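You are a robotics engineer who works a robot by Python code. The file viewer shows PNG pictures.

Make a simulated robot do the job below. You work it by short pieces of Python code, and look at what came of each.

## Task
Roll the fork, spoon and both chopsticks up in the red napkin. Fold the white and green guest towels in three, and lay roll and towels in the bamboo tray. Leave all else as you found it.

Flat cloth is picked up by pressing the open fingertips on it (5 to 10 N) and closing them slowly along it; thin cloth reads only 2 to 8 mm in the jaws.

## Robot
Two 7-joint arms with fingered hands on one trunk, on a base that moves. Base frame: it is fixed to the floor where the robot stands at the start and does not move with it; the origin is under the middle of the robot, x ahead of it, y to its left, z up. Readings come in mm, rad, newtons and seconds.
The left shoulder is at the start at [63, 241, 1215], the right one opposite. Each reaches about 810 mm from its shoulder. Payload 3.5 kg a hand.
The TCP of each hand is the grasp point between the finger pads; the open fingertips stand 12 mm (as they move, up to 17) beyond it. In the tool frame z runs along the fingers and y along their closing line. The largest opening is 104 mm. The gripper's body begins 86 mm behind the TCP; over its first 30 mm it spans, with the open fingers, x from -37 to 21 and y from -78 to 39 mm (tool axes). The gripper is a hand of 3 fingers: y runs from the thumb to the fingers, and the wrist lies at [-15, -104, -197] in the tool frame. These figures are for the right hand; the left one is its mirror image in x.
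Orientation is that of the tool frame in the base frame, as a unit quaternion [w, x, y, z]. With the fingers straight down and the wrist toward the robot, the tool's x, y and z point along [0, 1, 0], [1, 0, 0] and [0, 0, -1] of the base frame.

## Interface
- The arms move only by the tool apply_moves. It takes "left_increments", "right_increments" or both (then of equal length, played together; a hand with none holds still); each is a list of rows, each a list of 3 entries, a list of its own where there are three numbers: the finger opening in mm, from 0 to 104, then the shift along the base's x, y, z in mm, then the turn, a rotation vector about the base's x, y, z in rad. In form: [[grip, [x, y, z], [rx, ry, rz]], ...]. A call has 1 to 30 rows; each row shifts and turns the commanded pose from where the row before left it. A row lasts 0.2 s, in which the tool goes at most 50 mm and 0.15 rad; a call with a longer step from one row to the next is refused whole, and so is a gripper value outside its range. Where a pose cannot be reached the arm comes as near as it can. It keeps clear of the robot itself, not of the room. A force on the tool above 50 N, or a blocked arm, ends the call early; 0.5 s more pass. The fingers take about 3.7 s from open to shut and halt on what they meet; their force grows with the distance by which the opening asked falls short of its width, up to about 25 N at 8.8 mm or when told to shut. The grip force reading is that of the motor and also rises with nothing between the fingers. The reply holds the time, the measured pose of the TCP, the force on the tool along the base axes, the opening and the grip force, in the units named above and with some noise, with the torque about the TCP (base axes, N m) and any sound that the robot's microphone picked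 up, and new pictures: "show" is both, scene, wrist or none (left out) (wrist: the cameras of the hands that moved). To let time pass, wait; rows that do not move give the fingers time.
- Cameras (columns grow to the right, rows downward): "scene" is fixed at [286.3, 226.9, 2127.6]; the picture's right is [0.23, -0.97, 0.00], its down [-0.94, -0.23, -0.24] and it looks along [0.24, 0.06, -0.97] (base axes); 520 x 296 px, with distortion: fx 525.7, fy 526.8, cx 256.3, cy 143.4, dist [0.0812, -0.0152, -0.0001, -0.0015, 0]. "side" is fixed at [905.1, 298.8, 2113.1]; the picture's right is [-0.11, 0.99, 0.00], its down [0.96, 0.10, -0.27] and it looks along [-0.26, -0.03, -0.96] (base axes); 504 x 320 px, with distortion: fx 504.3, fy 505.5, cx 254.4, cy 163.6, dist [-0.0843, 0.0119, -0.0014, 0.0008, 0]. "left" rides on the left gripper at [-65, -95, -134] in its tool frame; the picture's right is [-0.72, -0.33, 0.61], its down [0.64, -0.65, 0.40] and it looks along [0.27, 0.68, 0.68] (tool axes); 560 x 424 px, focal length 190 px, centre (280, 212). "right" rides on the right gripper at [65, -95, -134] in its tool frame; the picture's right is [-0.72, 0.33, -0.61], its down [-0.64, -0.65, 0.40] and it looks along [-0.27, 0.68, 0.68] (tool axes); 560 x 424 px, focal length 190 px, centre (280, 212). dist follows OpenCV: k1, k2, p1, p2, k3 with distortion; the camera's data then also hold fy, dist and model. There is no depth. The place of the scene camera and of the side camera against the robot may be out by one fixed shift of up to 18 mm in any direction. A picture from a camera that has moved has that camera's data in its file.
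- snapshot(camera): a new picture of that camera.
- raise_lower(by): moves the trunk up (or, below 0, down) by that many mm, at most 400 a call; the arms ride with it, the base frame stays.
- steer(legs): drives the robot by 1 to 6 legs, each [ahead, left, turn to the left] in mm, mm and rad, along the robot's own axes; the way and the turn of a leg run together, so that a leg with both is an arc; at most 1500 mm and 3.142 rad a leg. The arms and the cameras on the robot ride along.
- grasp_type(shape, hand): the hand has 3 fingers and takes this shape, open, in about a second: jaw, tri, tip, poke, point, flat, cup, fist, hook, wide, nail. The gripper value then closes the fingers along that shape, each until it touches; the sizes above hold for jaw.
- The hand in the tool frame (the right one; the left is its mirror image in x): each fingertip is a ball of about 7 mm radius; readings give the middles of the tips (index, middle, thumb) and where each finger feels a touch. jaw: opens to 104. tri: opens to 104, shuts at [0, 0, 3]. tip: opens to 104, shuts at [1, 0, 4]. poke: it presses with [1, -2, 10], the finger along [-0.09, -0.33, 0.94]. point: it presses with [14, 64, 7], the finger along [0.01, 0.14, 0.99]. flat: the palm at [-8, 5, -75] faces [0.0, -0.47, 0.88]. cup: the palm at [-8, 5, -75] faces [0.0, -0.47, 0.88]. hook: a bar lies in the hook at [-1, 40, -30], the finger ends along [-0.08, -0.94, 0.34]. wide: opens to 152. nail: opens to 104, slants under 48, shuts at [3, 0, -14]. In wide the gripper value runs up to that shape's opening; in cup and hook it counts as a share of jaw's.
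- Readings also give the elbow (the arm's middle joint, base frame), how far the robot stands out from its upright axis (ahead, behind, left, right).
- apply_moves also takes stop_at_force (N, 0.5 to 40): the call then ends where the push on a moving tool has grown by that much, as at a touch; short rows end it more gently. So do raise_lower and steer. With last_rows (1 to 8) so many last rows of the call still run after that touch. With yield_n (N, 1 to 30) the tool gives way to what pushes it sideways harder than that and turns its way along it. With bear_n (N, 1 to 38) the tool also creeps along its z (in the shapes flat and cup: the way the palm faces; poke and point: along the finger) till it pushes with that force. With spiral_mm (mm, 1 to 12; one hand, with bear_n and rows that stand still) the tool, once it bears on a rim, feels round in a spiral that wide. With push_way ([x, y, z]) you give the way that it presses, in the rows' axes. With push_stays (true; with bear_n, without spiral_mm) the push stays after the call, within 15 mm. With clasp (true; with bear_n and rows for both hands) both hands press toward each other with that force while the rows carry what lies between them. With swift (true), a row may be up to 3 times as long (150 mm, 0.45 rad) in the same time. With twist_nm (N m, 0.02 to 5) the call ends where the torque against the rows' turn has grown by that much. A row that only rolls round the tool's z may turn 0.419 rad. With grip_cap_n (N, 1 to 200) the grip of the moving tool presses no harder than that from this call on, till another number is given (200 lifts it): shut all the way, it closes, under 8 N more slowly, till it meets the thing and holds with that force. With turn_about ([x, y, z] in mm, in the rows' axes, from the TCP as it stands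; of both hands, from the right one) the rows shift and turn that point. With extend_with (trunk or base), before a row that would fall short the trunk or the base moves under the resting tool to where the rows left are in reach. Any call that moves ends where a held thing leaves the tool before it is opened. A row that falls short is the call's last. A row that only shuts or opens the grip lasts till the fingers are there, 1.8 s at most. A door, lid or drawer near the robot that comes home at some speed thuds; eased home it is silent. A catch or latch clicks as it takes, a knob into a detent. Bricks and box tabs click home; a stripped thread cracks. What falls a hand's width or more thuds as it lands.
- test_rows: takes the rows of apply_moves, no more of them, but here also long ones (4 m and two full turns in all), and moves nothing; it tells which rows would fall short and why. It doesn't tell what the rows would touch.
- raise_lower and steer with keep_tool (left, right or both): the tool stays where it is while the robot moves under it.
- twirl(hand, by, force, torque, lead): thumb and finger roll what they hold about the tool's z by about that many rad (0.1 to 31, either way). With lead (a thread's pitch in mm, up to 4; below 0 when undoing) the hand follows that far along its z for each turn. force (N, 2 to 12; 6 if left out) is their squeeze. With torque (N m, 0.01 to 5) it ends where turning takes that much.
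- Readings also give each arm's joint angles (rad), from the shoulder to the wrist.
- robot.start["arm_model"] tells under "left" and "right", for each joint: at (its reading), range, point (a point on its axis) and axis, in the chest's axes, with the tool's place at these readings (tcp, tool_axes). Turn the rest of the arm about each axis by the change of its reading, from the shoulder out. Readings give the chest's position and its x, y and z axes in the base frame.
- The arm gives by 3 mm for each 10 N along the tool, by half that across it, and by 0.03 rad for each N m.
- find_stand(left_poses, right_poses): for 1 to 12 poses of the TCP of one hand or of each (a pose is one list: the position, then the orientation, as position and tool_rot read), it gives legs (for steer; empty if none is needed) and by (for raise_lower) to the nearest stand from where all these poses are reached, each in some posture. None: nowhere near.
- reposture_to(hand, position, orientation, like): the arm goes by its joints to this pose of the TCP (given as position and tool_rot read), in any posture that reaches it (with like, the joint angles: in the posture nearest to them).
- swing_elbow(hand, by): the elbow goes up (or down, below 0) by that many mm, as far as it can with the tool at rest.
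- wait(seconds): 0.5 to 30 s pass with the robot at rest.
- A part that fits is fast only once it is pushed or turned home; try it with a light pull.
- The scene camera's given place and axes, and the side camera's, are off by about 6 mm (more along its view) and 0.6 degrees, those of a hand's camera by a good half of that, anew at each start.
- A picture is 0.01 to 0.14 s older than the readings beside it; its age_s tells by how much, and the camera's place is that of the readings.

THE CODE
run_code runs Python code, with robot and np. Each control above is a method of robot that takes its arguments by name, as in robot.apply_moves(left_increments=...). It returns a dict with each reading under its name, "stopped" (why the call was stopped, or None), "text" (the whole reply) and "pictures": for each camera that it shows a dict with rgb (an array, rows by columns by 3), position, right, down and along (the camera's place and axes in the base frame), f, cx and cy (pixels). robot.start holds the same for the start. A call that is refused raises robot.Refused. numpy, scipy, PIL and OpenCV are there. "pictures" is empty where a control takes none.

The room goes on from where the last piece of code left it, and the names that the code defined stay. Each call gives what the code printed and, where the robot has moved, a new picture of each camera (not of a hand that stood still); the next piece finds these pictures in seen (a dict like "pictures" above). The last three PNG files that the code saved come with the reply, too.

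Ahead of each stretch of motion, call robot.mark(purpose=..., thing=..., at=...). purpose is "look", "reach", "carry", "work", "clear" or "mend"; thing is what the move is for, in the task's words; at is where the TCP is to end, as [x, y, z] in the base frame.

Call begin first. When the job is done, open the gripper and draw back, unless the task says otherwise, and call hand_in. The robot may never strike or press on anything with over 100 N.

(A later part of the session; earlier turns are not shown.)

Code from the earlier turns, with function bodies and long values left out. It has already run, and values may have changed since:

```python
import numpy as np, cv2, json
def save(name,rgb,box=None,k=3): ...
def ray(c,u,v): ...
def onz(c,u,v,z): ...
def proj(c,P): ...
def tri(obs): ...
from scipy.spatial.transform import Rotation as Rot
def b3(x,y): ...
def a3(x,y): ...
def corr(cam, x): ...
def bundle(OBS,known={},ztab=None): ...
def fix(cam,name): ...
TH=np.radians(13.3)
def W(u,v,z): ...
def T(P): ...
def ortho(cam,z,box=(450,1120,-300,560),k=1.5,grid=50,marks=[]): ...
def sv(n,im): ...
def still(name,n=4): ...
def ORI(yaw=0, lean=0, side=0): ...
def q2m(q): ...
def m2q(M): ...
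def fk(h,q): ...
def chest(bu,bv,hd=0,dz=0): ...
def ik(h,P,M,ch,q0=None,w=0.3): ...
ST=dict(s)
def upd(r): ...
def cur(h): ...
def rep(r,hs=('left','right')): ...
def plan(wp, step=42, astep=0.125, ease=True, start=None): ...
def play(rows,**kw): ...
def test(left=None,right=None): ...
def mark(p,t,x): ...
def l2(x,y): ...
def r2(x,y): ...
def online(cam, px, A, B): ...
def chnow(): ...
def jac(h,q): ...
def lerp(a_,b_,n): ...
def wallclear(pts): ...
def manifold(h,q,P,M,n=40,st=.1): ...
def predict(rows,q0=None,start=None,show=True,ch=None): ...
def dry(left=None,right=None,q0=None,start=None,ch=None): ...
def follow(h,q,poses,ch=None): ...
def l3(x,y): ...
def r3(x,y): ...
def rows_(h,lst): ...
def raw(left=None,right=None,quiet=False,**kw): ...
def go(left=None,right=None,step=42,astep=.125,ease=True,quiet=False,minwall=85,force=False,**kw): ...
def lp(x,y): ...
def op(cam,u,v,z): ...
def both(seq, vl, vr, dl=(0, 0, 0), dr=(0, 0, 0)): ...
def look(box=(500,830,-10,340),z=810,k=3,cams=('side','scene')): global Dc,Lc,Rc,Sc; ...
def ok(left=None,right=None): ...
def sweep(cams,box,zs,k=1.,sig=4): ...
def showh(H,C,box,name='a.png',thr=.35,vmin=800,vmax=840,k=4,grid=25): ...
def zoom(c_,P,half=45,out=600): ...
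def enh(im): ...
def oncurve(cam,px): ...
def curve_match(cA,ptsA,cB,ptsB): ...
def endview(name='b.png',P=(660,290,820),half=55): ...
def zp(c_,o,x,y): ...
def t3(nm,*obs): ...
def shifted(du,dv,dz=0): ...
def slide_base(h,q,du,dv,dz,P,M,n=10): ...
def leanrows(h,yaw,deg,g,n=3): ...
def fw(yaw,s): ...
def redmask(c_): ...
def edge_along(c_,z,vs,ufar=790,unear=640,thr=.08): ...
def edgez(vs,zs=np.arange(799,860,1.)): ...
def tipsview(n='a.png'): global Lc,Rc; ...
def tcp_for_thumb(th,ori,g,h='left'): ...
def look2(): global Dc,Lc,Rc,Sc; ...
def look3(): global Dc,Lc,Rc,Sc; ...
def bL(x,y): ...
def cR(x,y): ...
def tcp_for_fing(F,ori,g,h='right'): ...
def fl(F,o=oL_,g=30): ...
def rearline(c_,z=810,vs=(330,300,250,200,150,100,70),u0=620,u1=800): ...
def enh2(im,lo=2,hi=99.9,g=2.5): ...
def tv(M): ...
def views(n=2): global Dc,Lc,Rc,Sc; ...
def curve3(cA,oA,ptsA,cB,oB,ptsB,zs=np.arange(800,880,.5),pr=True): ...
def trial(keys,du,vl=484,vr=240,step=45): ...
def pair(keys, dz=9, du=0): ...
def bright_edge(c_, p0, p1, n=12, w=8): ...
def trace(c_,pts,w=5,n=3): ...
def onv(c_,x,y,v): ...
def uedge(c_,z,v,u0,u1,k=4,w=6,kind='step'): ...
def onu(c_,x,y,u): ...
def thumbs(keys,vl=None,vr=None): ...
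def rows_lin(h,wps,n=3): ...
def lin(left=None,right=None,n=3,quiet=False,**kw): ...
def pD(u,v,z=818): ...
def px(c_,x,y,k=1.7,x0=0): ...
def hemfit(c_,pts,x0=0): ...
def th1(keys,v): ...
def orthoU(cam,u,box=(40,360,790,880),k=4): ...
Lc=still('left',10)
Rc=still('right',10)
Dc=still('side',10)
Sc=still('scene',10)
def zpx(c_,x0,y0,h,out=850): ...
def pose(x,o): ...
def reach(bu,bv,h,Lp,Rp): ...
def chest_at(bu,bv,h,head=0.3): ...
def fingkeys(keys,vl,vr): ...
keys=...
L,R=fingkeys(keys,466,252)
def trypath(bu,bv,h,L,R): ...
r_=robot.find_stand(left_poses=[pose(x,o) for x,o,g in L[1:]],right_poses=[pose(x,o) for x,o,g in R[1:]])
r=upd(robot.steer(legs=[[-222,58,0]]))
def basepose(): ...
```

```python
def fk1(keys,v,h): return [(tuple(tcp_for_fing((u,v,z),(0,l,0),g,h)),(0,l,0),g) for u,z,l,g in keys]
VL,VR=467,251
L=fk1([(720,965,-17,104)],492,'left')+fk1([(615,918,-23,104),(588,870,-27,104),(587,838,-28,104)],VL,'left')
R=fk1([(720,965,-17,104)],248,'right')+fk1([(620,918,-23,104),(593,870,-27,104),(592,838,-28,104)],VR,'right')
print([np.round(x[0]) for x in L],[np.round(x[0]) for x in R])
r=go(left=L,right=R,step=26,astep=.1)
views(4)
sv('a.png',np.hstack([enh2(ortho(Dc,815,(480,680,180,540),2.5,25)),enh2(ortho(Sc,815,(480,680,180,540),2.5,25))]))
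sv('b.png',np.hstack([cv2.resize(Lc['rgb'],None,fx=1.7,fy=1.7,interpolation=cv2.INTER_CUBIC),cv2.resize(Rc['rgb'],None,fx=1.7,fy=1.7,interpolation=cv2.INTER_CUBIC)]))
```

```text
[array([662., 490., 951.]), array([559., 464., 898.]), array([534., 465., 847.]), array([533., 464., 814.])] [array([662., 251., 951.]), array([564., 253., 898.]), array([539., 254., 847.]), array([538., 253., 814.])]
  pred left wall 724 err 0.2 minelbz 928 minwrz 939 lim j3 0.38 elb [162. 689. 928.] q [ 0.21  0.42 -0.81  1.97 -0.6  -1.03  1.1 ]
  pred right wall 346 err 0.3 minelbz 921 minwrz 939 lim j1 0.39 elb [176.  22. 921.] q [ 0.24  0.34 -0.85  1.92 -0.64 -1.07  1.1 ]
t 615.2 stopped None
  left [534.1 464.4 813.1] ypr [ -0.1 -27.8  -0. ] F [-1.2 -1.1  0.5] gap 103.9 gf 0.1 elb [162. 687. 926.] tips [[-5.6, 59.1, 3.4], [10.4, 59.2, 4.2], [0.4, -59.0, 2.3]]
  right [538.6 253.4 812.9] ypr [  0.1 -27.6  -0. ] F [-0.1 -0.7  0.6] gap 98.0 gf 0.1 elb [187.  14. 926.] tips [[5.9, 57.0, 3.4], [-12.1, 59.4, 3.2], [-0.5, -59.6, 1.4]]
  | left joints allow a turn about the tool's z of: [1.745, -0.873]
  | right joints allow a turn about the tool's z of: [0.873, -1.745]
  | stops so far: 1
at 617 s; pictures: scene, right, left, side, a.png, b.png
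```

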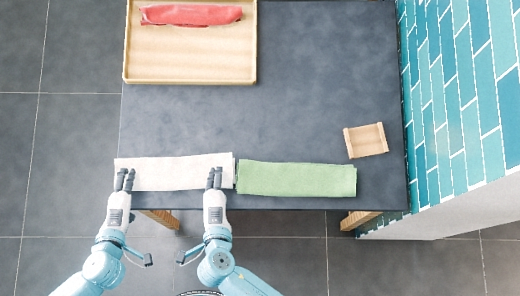

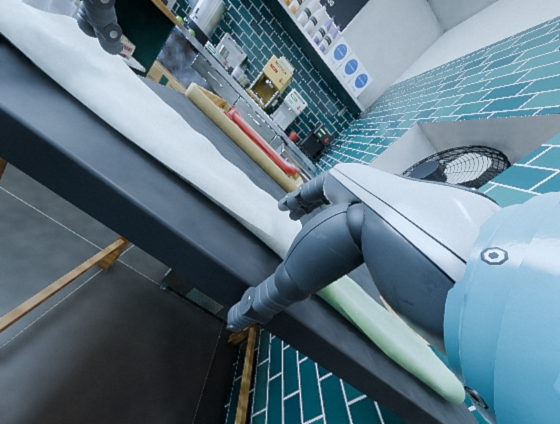

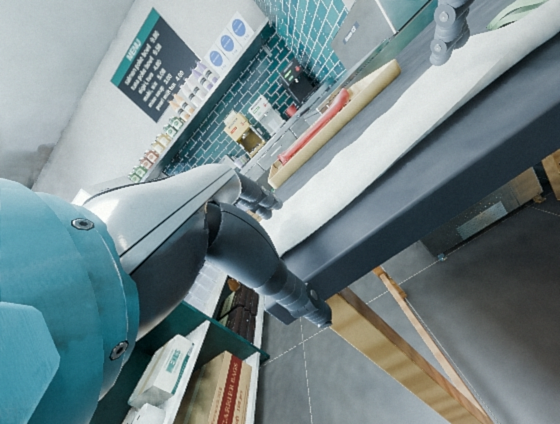

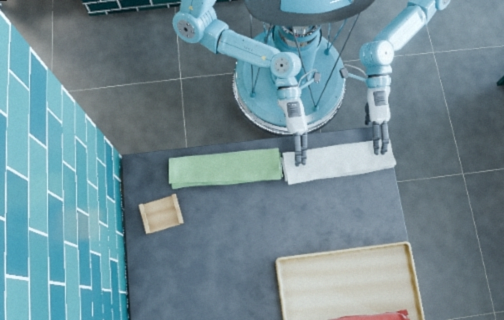

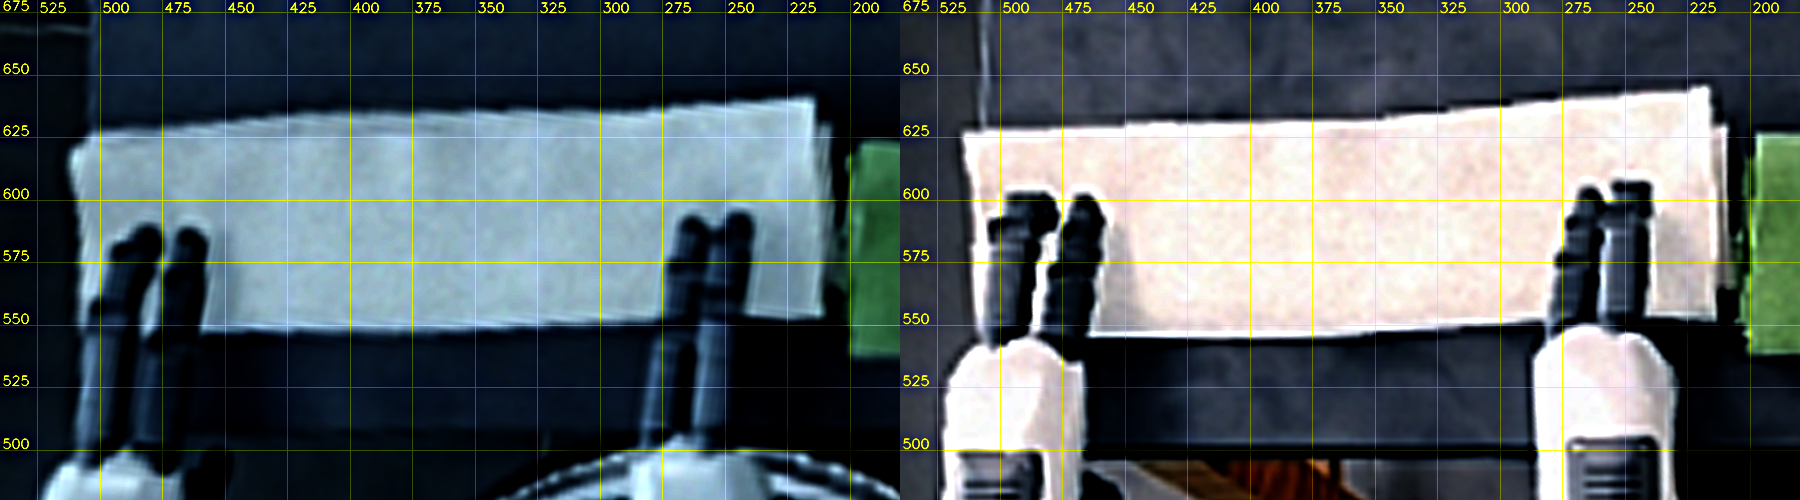

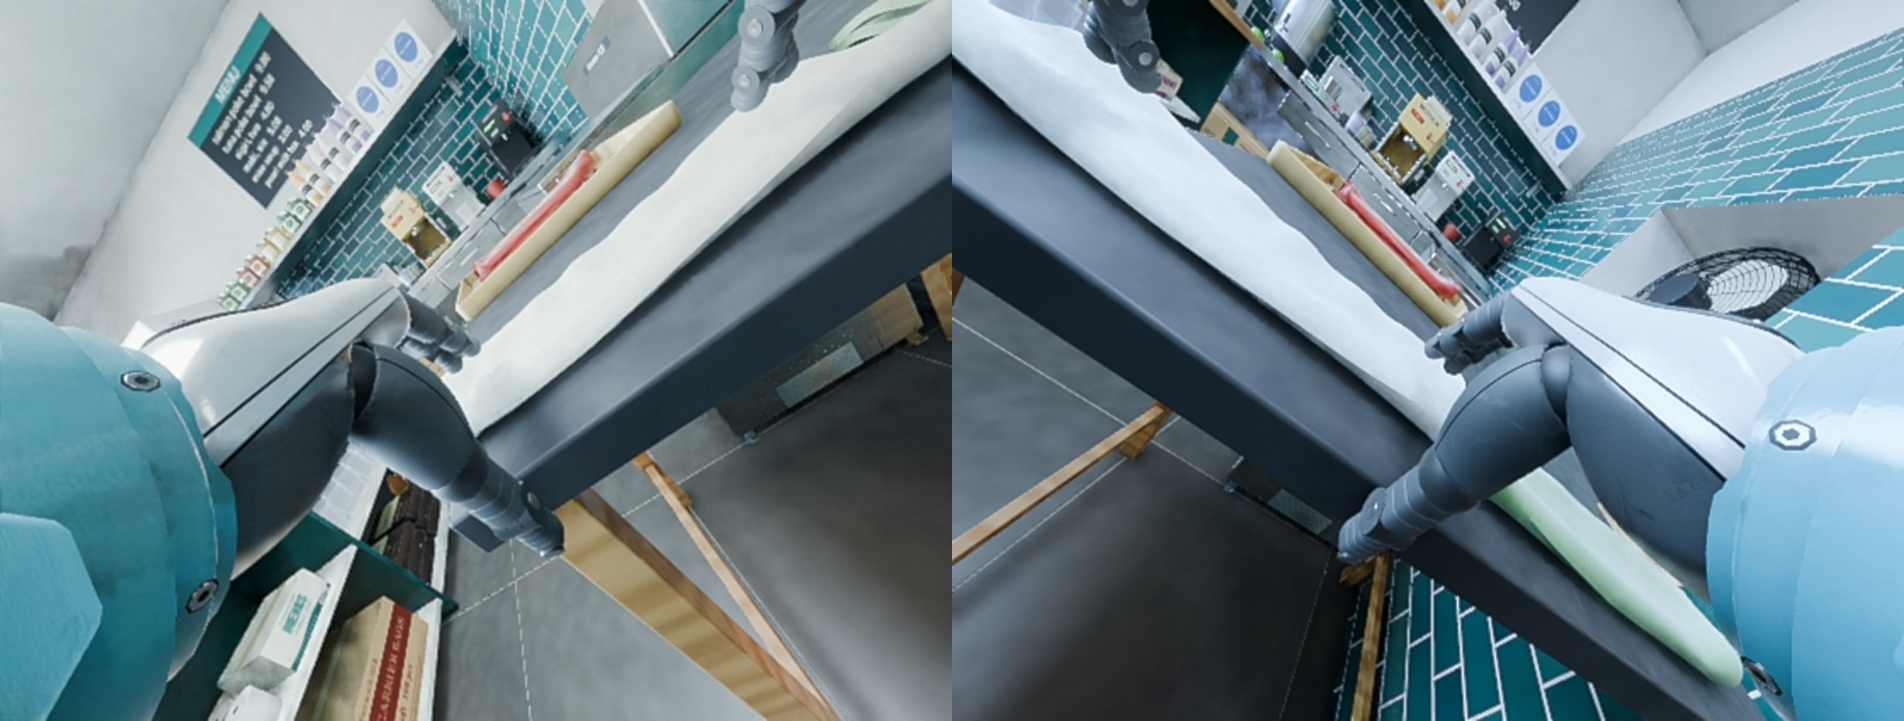

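```python
def fing(h):
    P,M=cur(h);t=np.array(ST[h+'_fingertips']);return T(P+M@t[:2].mean(0)).round(1),T(P+M@t[2]).round(1)
Dc0,Sc0,Lc0,Rc0=Dc,Sc,Lc,Rc
L=fk1([(587,824,-28,104)],VL,'left');R=fk1([(592,824,-28,104)],VR,'right')
r=go(left=L,right=R,step=8,quiet=True)
print(fing('left'),fing('right'),T(r['left_wrist_force']),T(r['right_wrist_force']))
mark('work','white guest towel',(497,465,808))
seq=[(104,(0,0,0))]*4+[(104,(-3,0,0)),(104,(-5,0,0)),(104,(-5,0,0)),(104,(-3,0,0))]
r=raw(left=seq,right=seq,bear_n=2.5,push_way=[0,0,-1])
print(fing('left'),fing('right'))
views(4)
sv('a.png',np.vstack([np.hstack([enh2(ortho(c1,815,(480,680,180,540),2.5,25)),enh2(ortho(c2,815,(480,680,180,540),2.5,25))]) for c1,c2 in((Dc0,Sc0),(Dc,Sc))]))
sv('b.png',np.hstack([cv2.resize(Lc['rgb'],None,fx=1.7,fy=1.7,interpolation=cv2.INTER_CUBIC),cv2.resize(Rc['rgb'],None,fx=1.7,fy=1.7,interpolation=cv2.INTER_CUBIC)]))
for v in(490,430,360,290,230): print(v,'near',uedge(Sc0,812,v,520,570),uedge(Sc,812,v,520,570),'far(side)',uedge(Dc0,812,v,605,660),uedge(Dc,812,v,605,660))
```

```text
(array([586.2, 466.6, 824.3]), array([481.5, 464.8, 769.6])) (array([590.6, 250.5, 824.5]), array([485.7, 252.9, 770.9])) [-1.32 -1.23  0.7 ] [ 0.3  -0.48  0.5 ]
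t 622.5 stopped None
  left [516.9 464.4 793.9] ypr [ -0.1 -28.4   0. ] F [ 0.9 -2.1  1.9] gap 103.9 gf 0.0 elb [143. 687. 924.] tips [[-5.6, 59.1, 3.4], [11.7, 60.1, 4.3], [0.4, -59.0, 2.3]]
  right [522.  253.3 793.7] ypr [  0.1 -28.2  -0. ] F [ 1.  -1.2  1.4] gap 98.0 gf 0.1 elb [170.  13. 922.] tips [[5.9, 57.0, 3.4], [-11.8, 59.0, 3.3], [-0.5, -59.6, 1.4]]
  | left joints allow a turn about the tool's z of: [1.92, -0.873]
  | right joints allow a turn about the tool's z of: [0.873, -1.92]
  | stops so far: 1
(array([571.2, 467.4, 818.8]), array([466.1, 464.9, 763.9])) (array([574.7, 250.5, 818.1]), array([470.1, 252.7, 764.3]))
490 near 545.1 523.1 far(side) 628.1 614.6
430 near 544.9 532.4 far(side) 632.9 621.1
360 near 545.6 534.4 far(side) 634.9 622.6
290 near 551.1 537.6 far(side) 635.4 621.4
230 near 552.1 537.6 far(side) 639.9 624.9
at 623 s; pictures: scene, right, left, side, a.png, b.png
```

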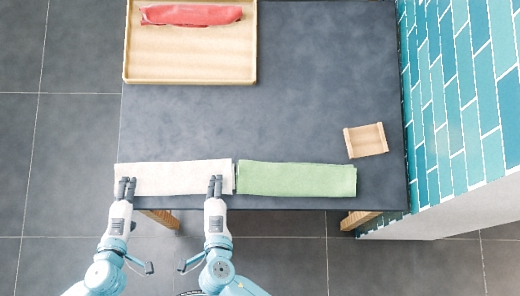

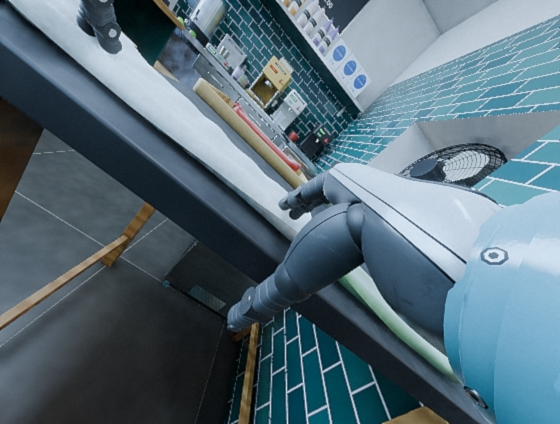

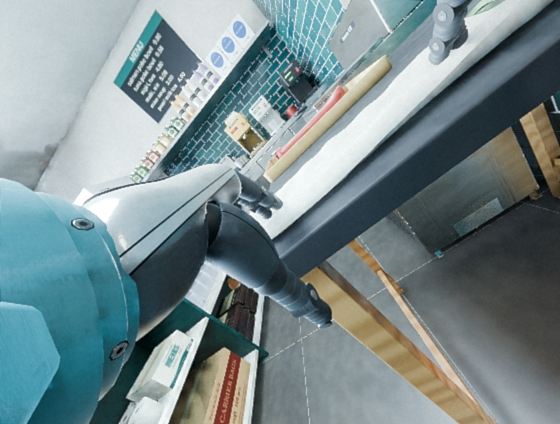

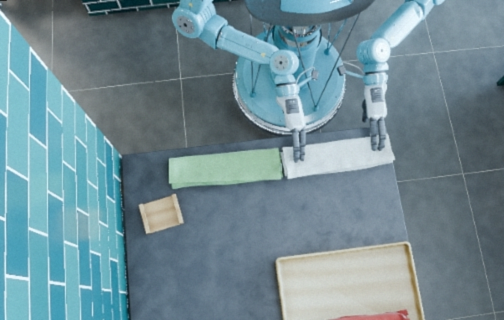

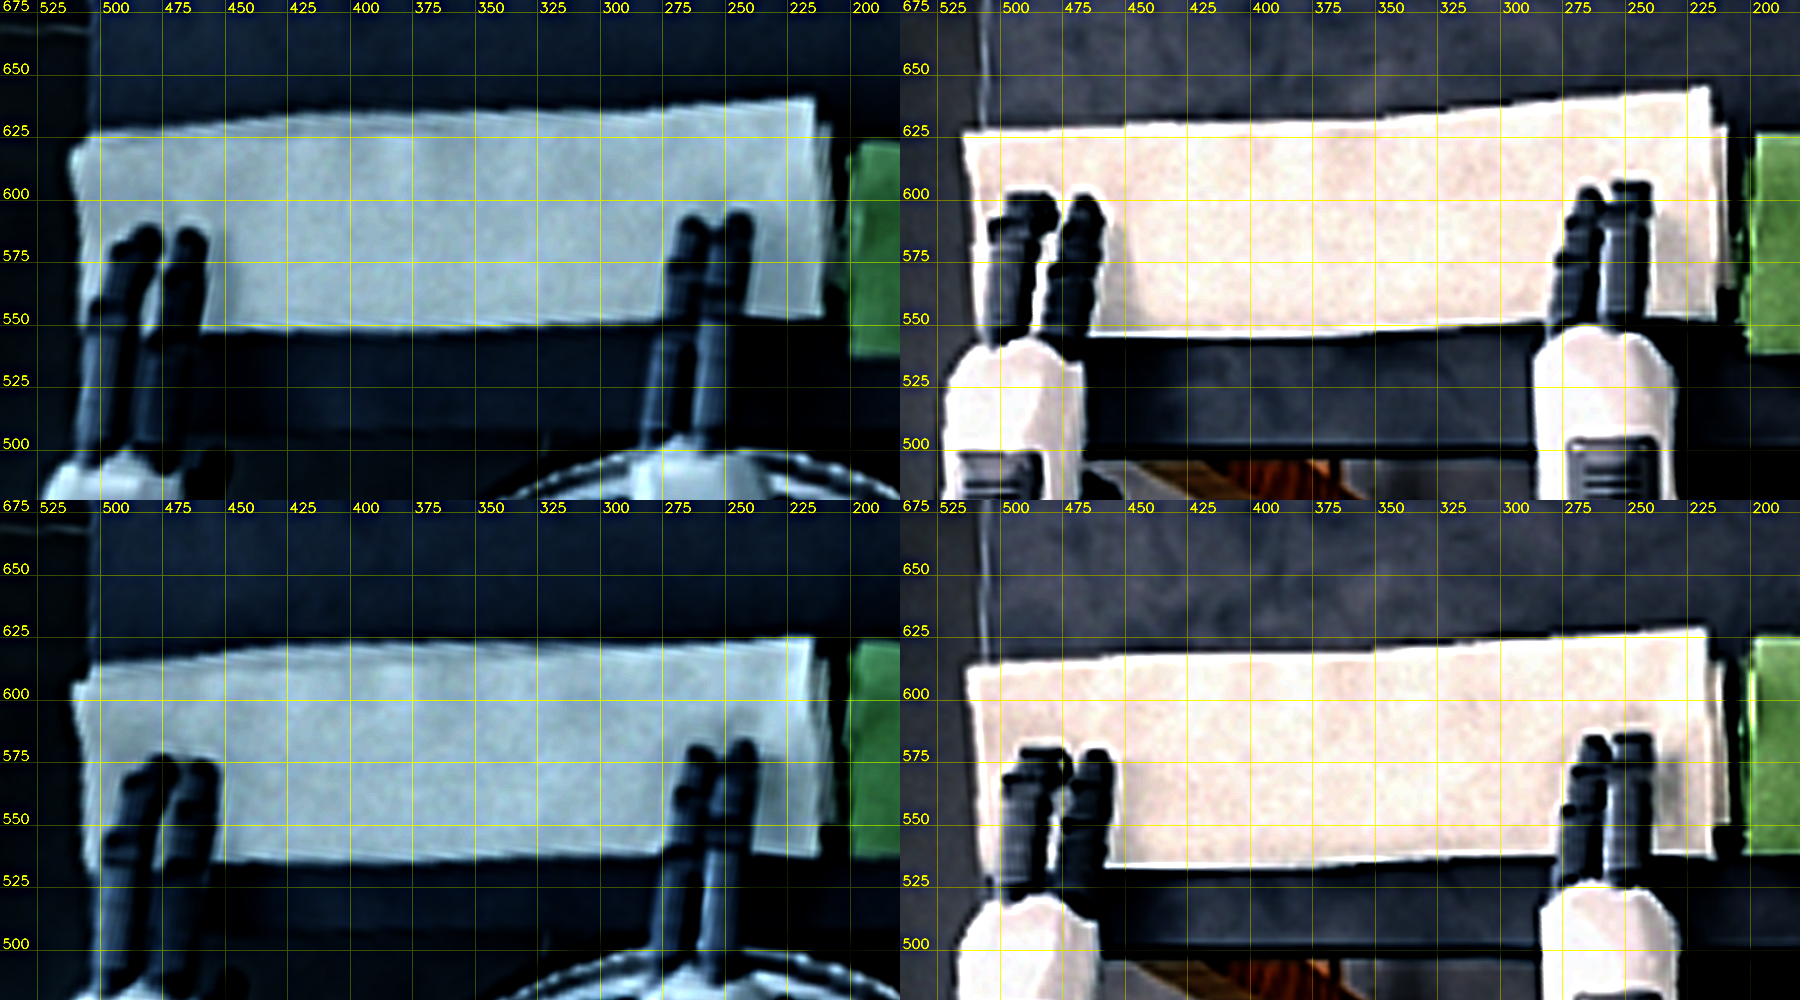

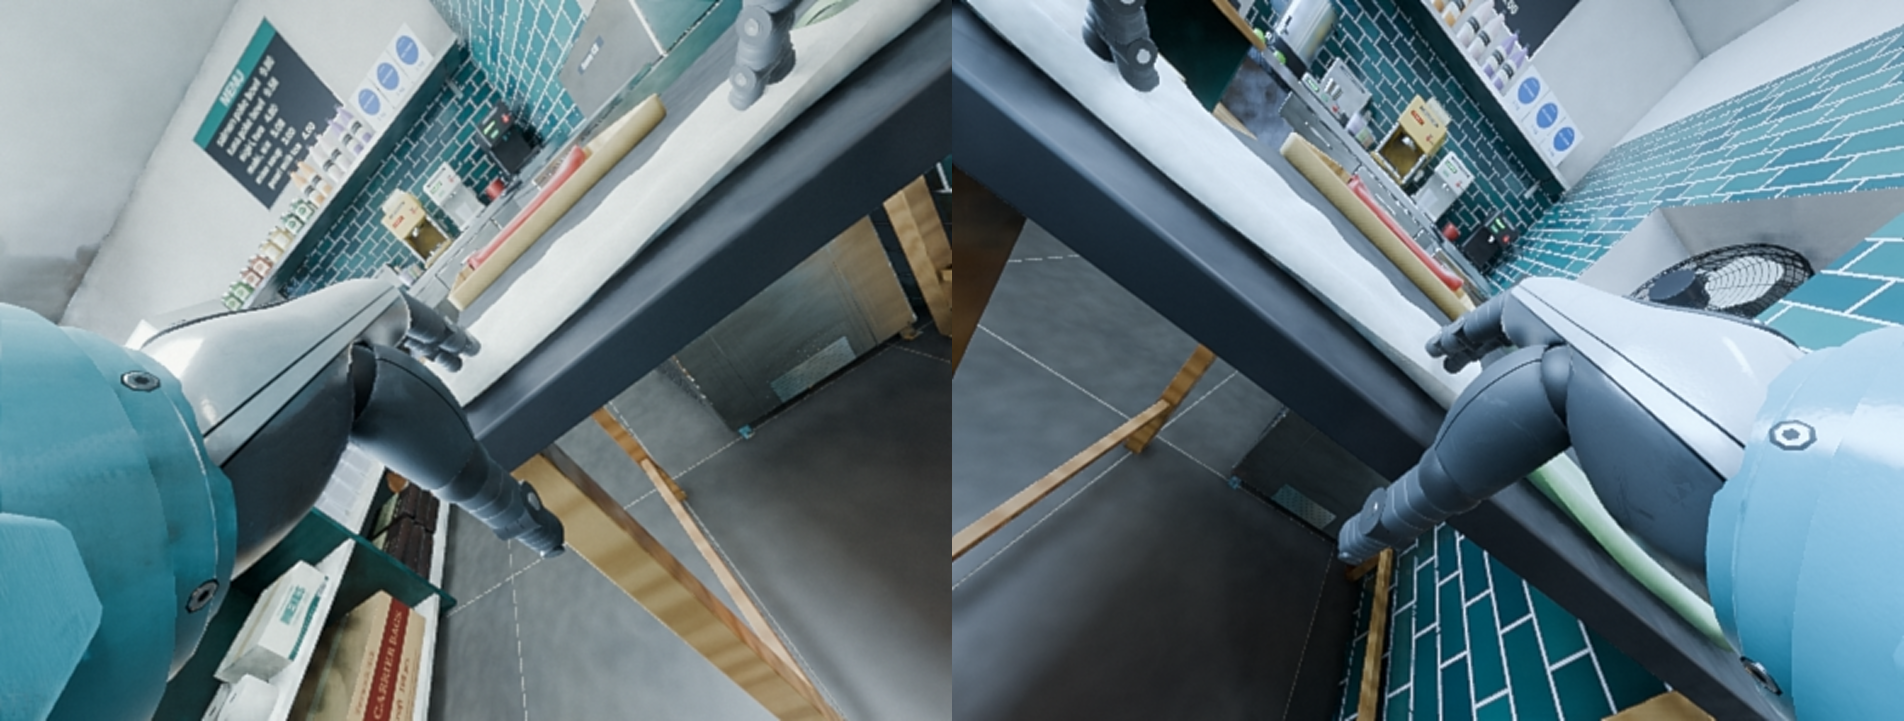

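```python
def dragkeys(u0,u1,z):
    f=np.array([.1,.23,.38,.53,.68,.82,.93,1.])
    g=[95,85,75,66,57,57,57,57];l=[-30,-33,-36,-40,-44,-48,-51,-53];dz=[-.7,-1.2,-1.2,-1.2,-1,-.3,0,0]
    return [(u0+(u1-u0)*f[i],z+dz[i],l[i],g[i]) for i in range(8)]
L=fk1(dragkeys(571,505,818.4),VL,'left');R=fk1(dragkeys(574.7,505,817.8),VR,'right')
rows=dict(left_increments=rows_lin('left',L,2),right_increments=rows_lin('right',R,2));predict(rows);print(robot.test_rows(**rows)['text'])
r=lin(left=L,right=R,n=2)
print(fing('left'),fing('right'))
views(4)
sv('a.png',np.hstack([enh2(ortho(Dc,812,(430,620,180,540),2.5,25)),enh2(ortho(Sc,812,(430,620,180,540),2.5,25))]))
sv('b.png',np.hstack([cv2.resize(Lc['rgb'],None,fx=1.7,fy=1.7,interpolation=cv2.INTER_CUBIC),cv2.resize(Rc['rgb'],None,fx=1.7,fy=1.7,interpolation=cv2.INTER_CUBIC)]))
```

```text
pred left wall 736 err 0.2 minelbz 922 minwrz 828 lim j3 0.57 elb [ 94. 684. 923.] q [-0.03  0.41 -0.88  1.74 -1.62 -0.93  1.88]
  pred right wall 410 err 0.2 minelbz 919 minwrz 827 lim j3 0.62 elb [124.  12. 919.] q [ 0.07  0.39 -1.04  1.7  -1.55 -1.06  1.84]
every row is in reach
left fingertips at the last pose, as now bent (base frame): [[398.0, 565.0, 837.0], [396.0, 582.0, 837.0], [326.0, 554.0, 743.0]]
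right fingertips at the last pose, as now bent (base frame): [[444.0, 372.0, 838.0], [450.0, 356.0, 837.0], [376.0, 350.0, 743.0]]
t 626.5 stopped None
  left [480.2 464.3 792. ] ypr [  0.2 -52.9  -0.4] F [-0.9 -2.4  1.7] gap 57.0 gf 0.0 elb [ 93. 684. 923.] tips [[-5.8, 35.0, 4.4], [11.9, 34.5, 2.5], [0.2, -35.6, 2.8]]
  right [480.5 253.8 791.5] ypr [  0.3 -53.3  -0.1] F [ 1.8 -1.7  2. ] gap 57.6 gf 0.1 elb [122.  13. 919.] tips [[5.6, 35.9, 4.1], [-11.0, 36.0, 2.9], [-0.3, -36.7, 2.8]]
  | left joints allow a turn about the tool's z of: [5.061, -1.047]
  | right joints allow a turn about the tool's z of: [1.047, -5.061]
  | stops so far: 1
(array([503.9, 467.4, 817.6]), array([461. , 464.4, 761.9])) (array([504.8, 251.2, 818.2]), array([460.8, 253.4, 760.4]))
at 626 s; pictures: scene, right, left, side, a.png, b.png
```

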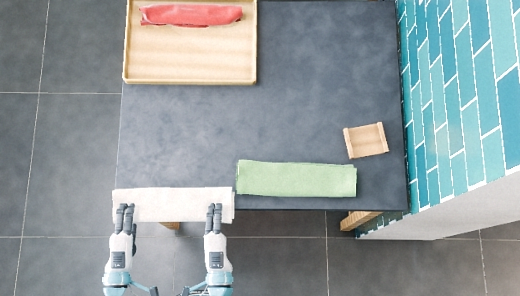

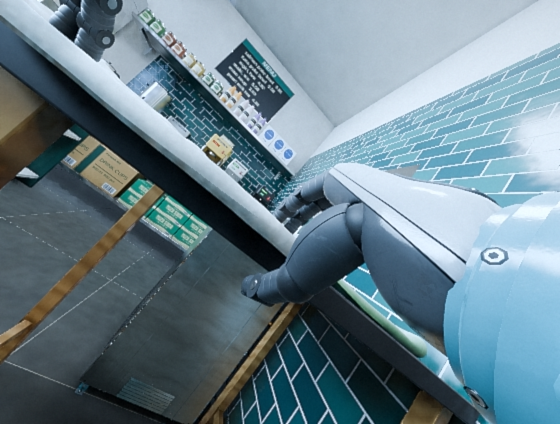

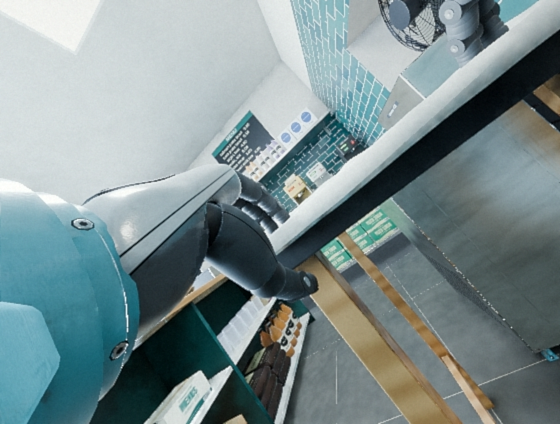

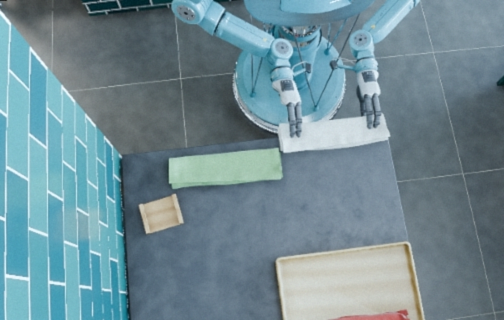

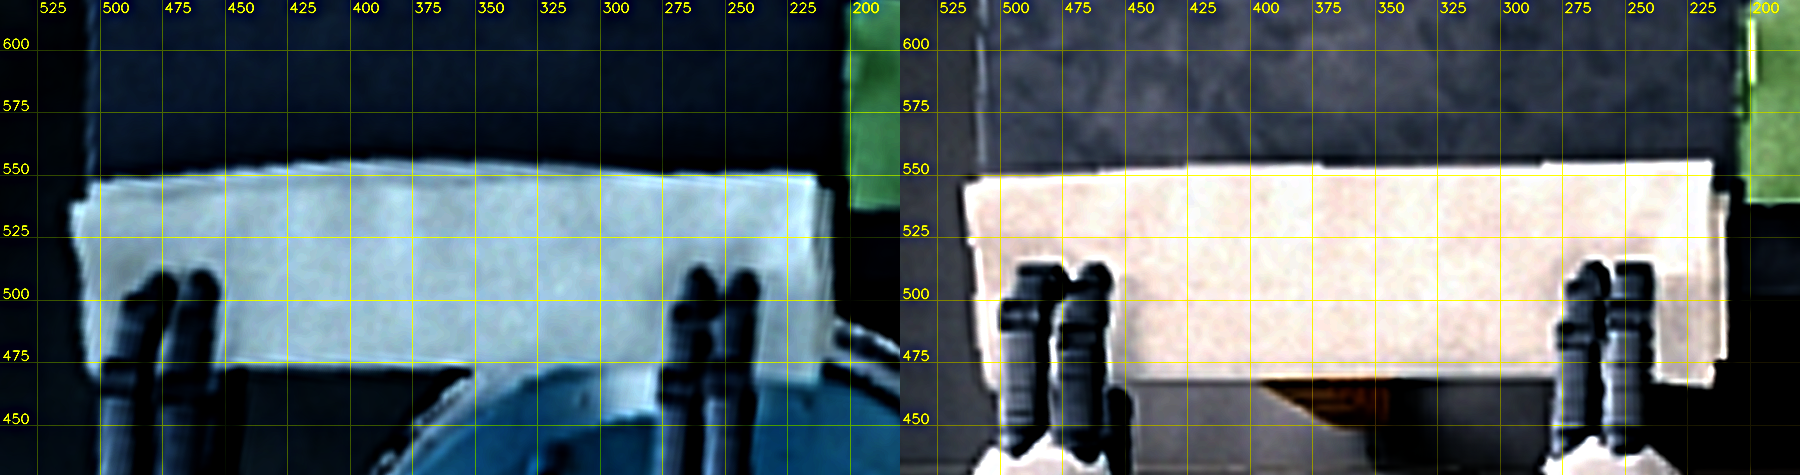

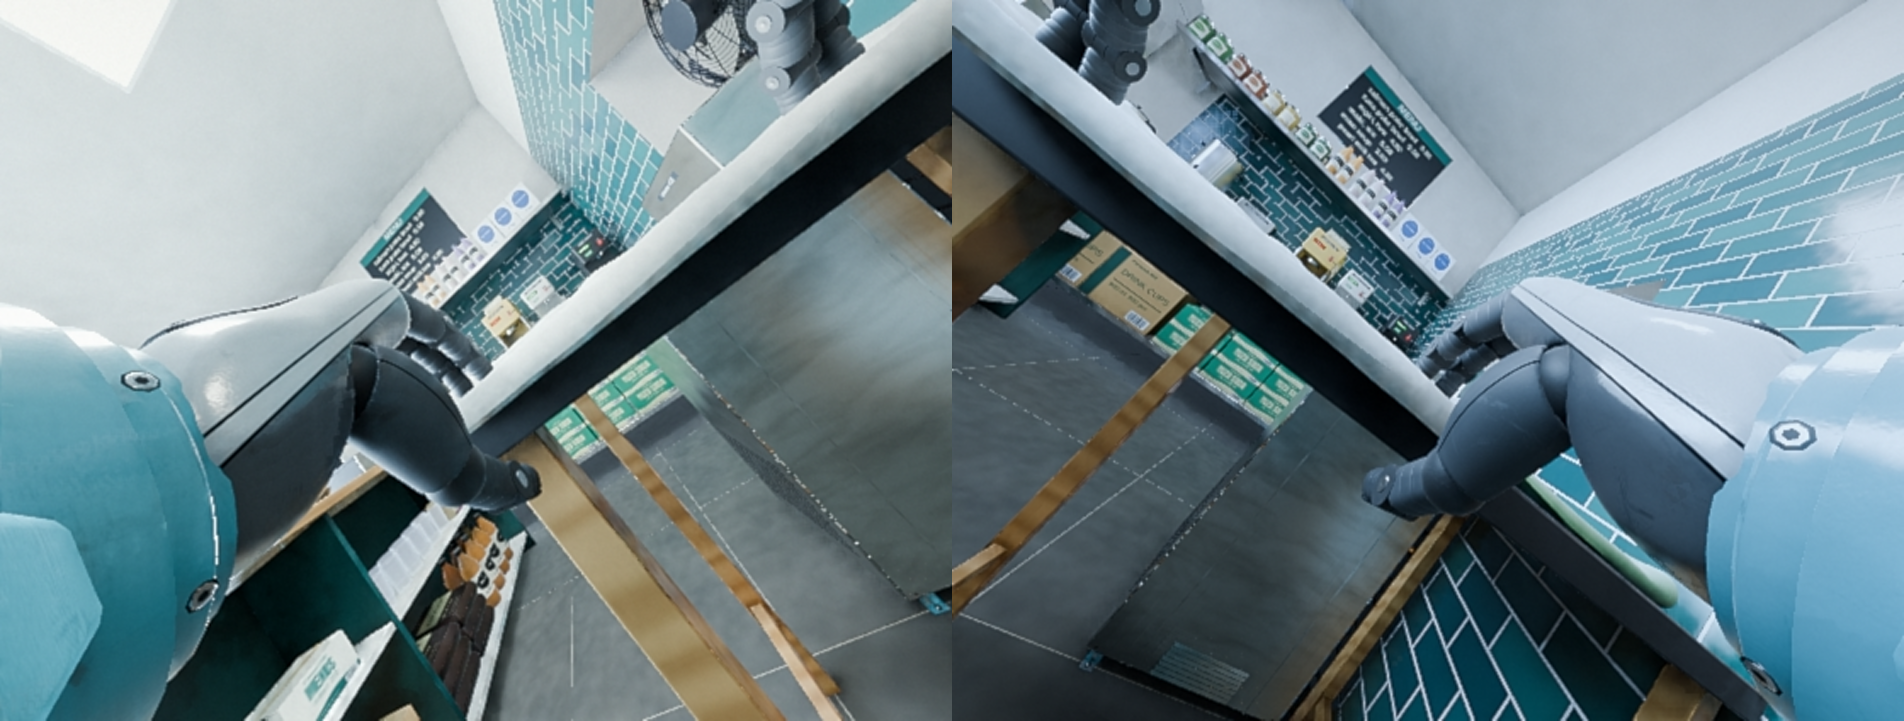

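```python
ck=[(504,817.6,-53.5,46),(503.5,817.6,-54,35),(503,817.8,-54.5,24),(502.5,818.2,-55,13),(502,818.8,-55,8)]
L=fk1(ck,VL,'left');R=fk1(ck,VR,'right')
mark('reach','white guest towel',L[-1][0])
r=lin(left=L,right=R,n=2,grip_cap_n=12,quiet=True)
r=raw(left=[(0,(0,0,0))]*3,right=[(0,(0,0,0))]*3)
print(fing('left'),fing('right'))
views(4)
sv('a.png',np.hstack([enh2(ortho(Dc,812,(430,620,180,540),2.5,25)),enh2(ortho(Sc,812,(430,620,180,540),2.5,25))]))
a,oa=zoom(Rc,(490,265,810),70,850);b,ob=zoom(Lc,(490,450,810),70,850)
sv('b.png',np.hstack([enh(b),enh(a)]))
```

```text
t 630.0 stopped None
  left [492.3 464.7 811.9] ypr [  0.1 -54.9   0.3] F [ 0.4 -3.2  0. ] gap 8.6 gf 12.0 elb [ 98. 683. 923.] tips [[-6.4, 9.4, 3.8], [11.8, 11.3, 2.8], [-0.4, -10.5, 2.0]]
  right [492.2 253.8 811.9] ypr [ -0.4 -54.8  -0. ] F [ 1.1 -0.9  2.2] gap 8.6 gf 12.2 elb [127.  13. 919.] tips [[6.7, 9.1, 4.2], [-11.5, 10.1, 2.6], [-1.9, -11.2, 2.3]]
  | left_mean force: [0.98, -3.22, -0.18]
  | right_mean force: [1.18, -0.64, 2.02]
  | left joints allow a turn about the tool's z of: [5.061, -1.047]
  | right joints allow a turn about the tool's z of: [1.047, -5.061]
  | stops so far: 1
(array([500.9, 467.4, 818.5]), array([487.9, 464.3, 802.2])) (array([500.5, 251.3, 817.8]), array([487.6, 251.9, 801.4]))
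at 630 s; pictures: scene, right, left, side, a.png, b.png
```

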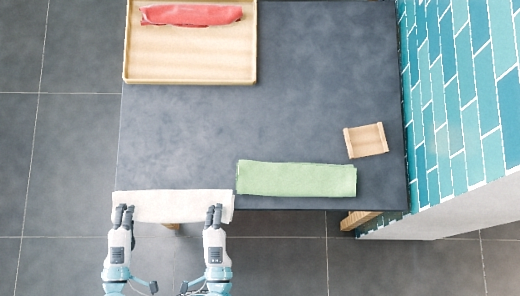

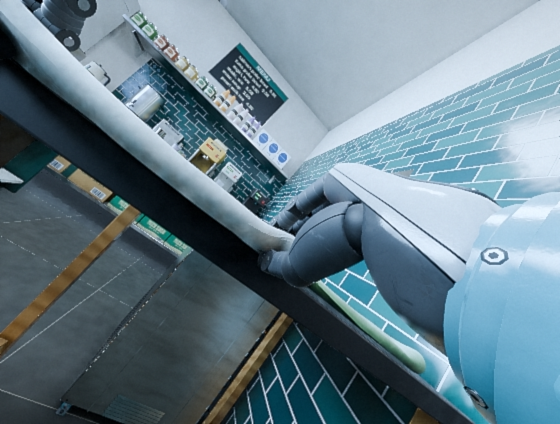

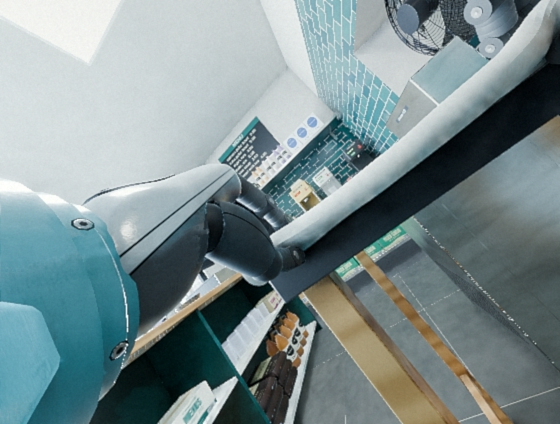

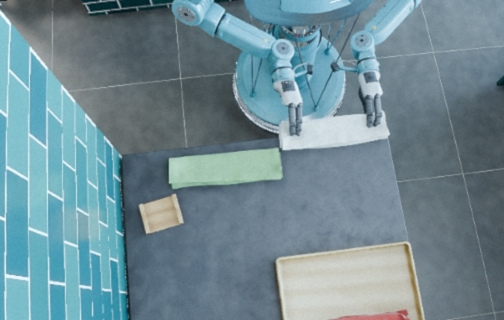

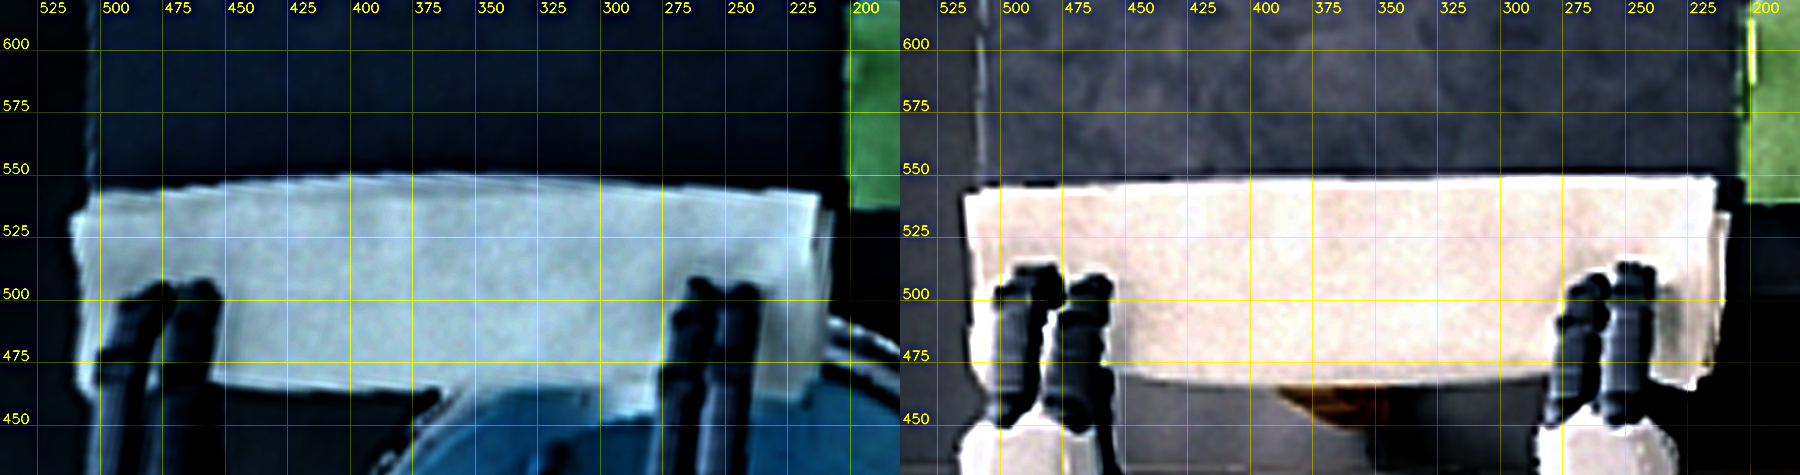

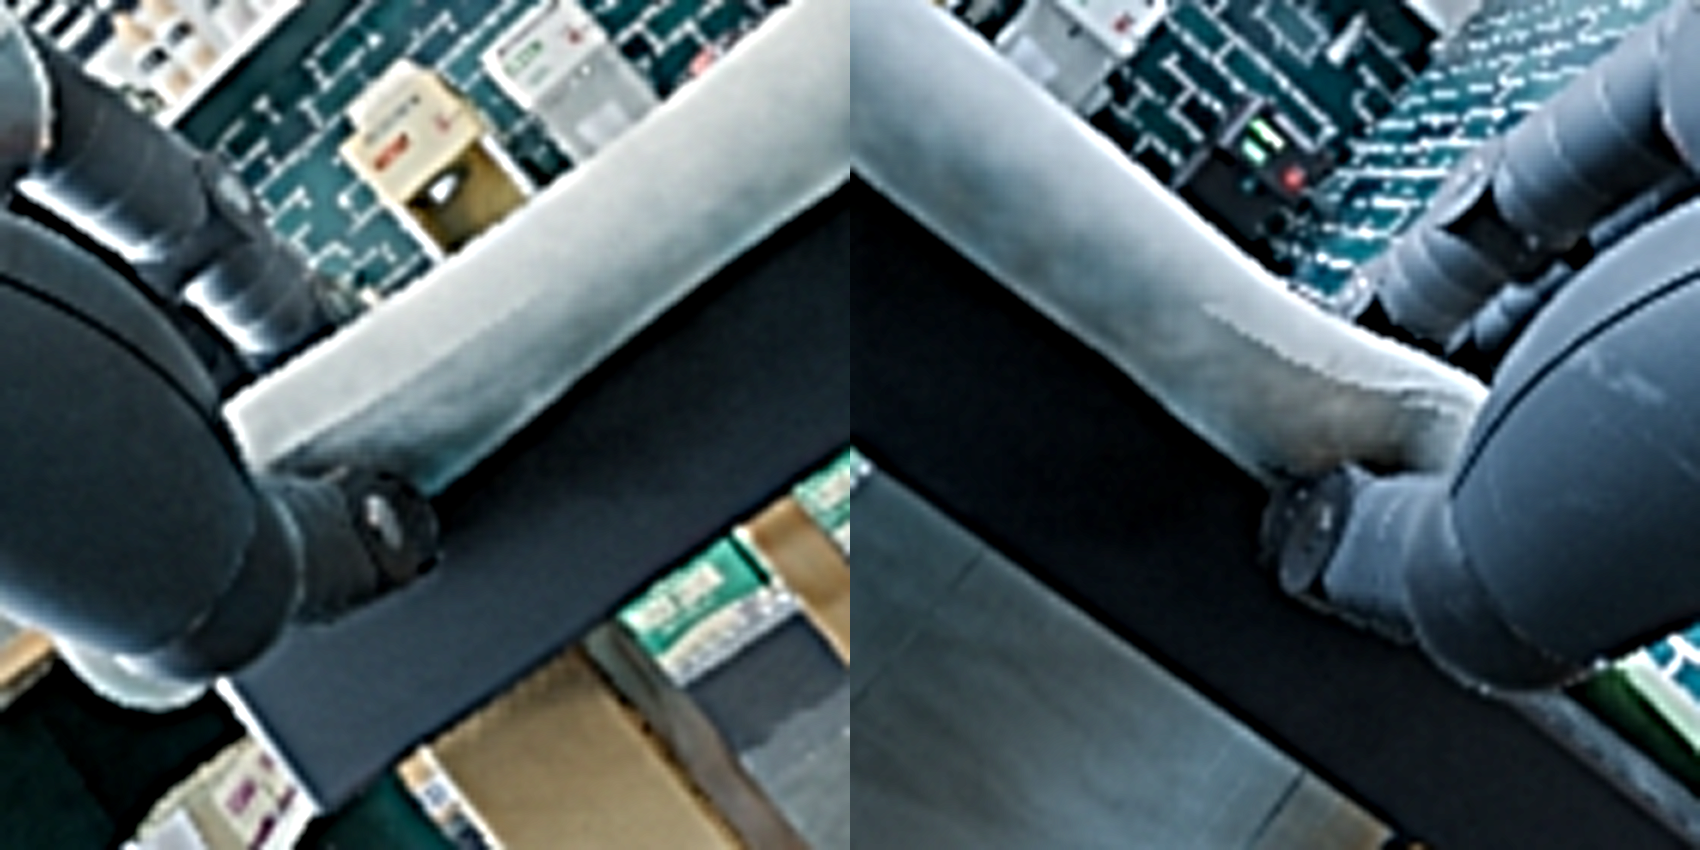

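```python
mark('carry','white guest towel',(950,435,832))
L=[((492,464.7,835),(0,-55,0),0),((520,462,878),(0,-53,0),0),((570,456,895),(0,-50,0),0)]
R=[((492,253.8,835),(0,-55,0),0),((520,251,878),(0,-53,0),0),((570,245,895),(0,-50,0),0)]
r=go(left=L,right=R,step=14,astep=.1)
views(4)
sv('a.png',np.hstack([enh2(ortho(Dc,880,(500,680,180,540),2.5,25)),enh2(ortho(Sc,880,(500,680,180,540),2.5,25))]))
sv('b.png',np.hstack([cv2.resize(Lc['rgb'],None,fx=1.7,fy=1.7,interpolation=cv2.INTER_CUBIC),cv2.resize(Rc['rgb'],None,fx=1.7,fy=1.7,interpolation=cv2.INTER_CUBIC)]))
```

```text
pred left wall 723 err 0.3 minelbz 919 minwrz 847 lim j3 0.50 elb [153. 667. 919.] q [ 0.17  0.34 -0.74  1.96 -1.05 -0.84  1.28]
  pred right wall 400 err 0.3 minelbz 920 minwrz 848 lim j3 0.53 elb [177.  12. 924.] q [ 0.25  0.38 -0.85  1.95 -1.05 -0.95  1.34]
t 632.6 stopped None
  left [570.6 455.9 894.5] ypr [ -0.2 -50.2   0.1] F [-1.2 -3.2 -1.4] gap 7.8 gf 11.6 elb [154. 668. 919.] tips [[-7.4, 9.0, 3.8], [9.6, 9.7, 3.0], [-0.4, -10.5, 2.0]]
  right [570.5 245.  894.6] ypr [ -0.2 -50.1   0.5] F [ 0.6 -1.3  0.3] gap 8.0 gf 12.6 elb [181.   9. 927.] tips [[6.7, 9.1, 4.2], [-11.5, 10.1, 2.6], [-1.9, -11.2, 2.3]]
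  | left joints allow a turn about the tool's z of: [5.585, -0.698]
  | right joints allow a turn about the tool's z of: [0.873, -5.585]
  | stops so far: 1
at 633 s; pictures: scene, right, left, side, a.png, b.png
```

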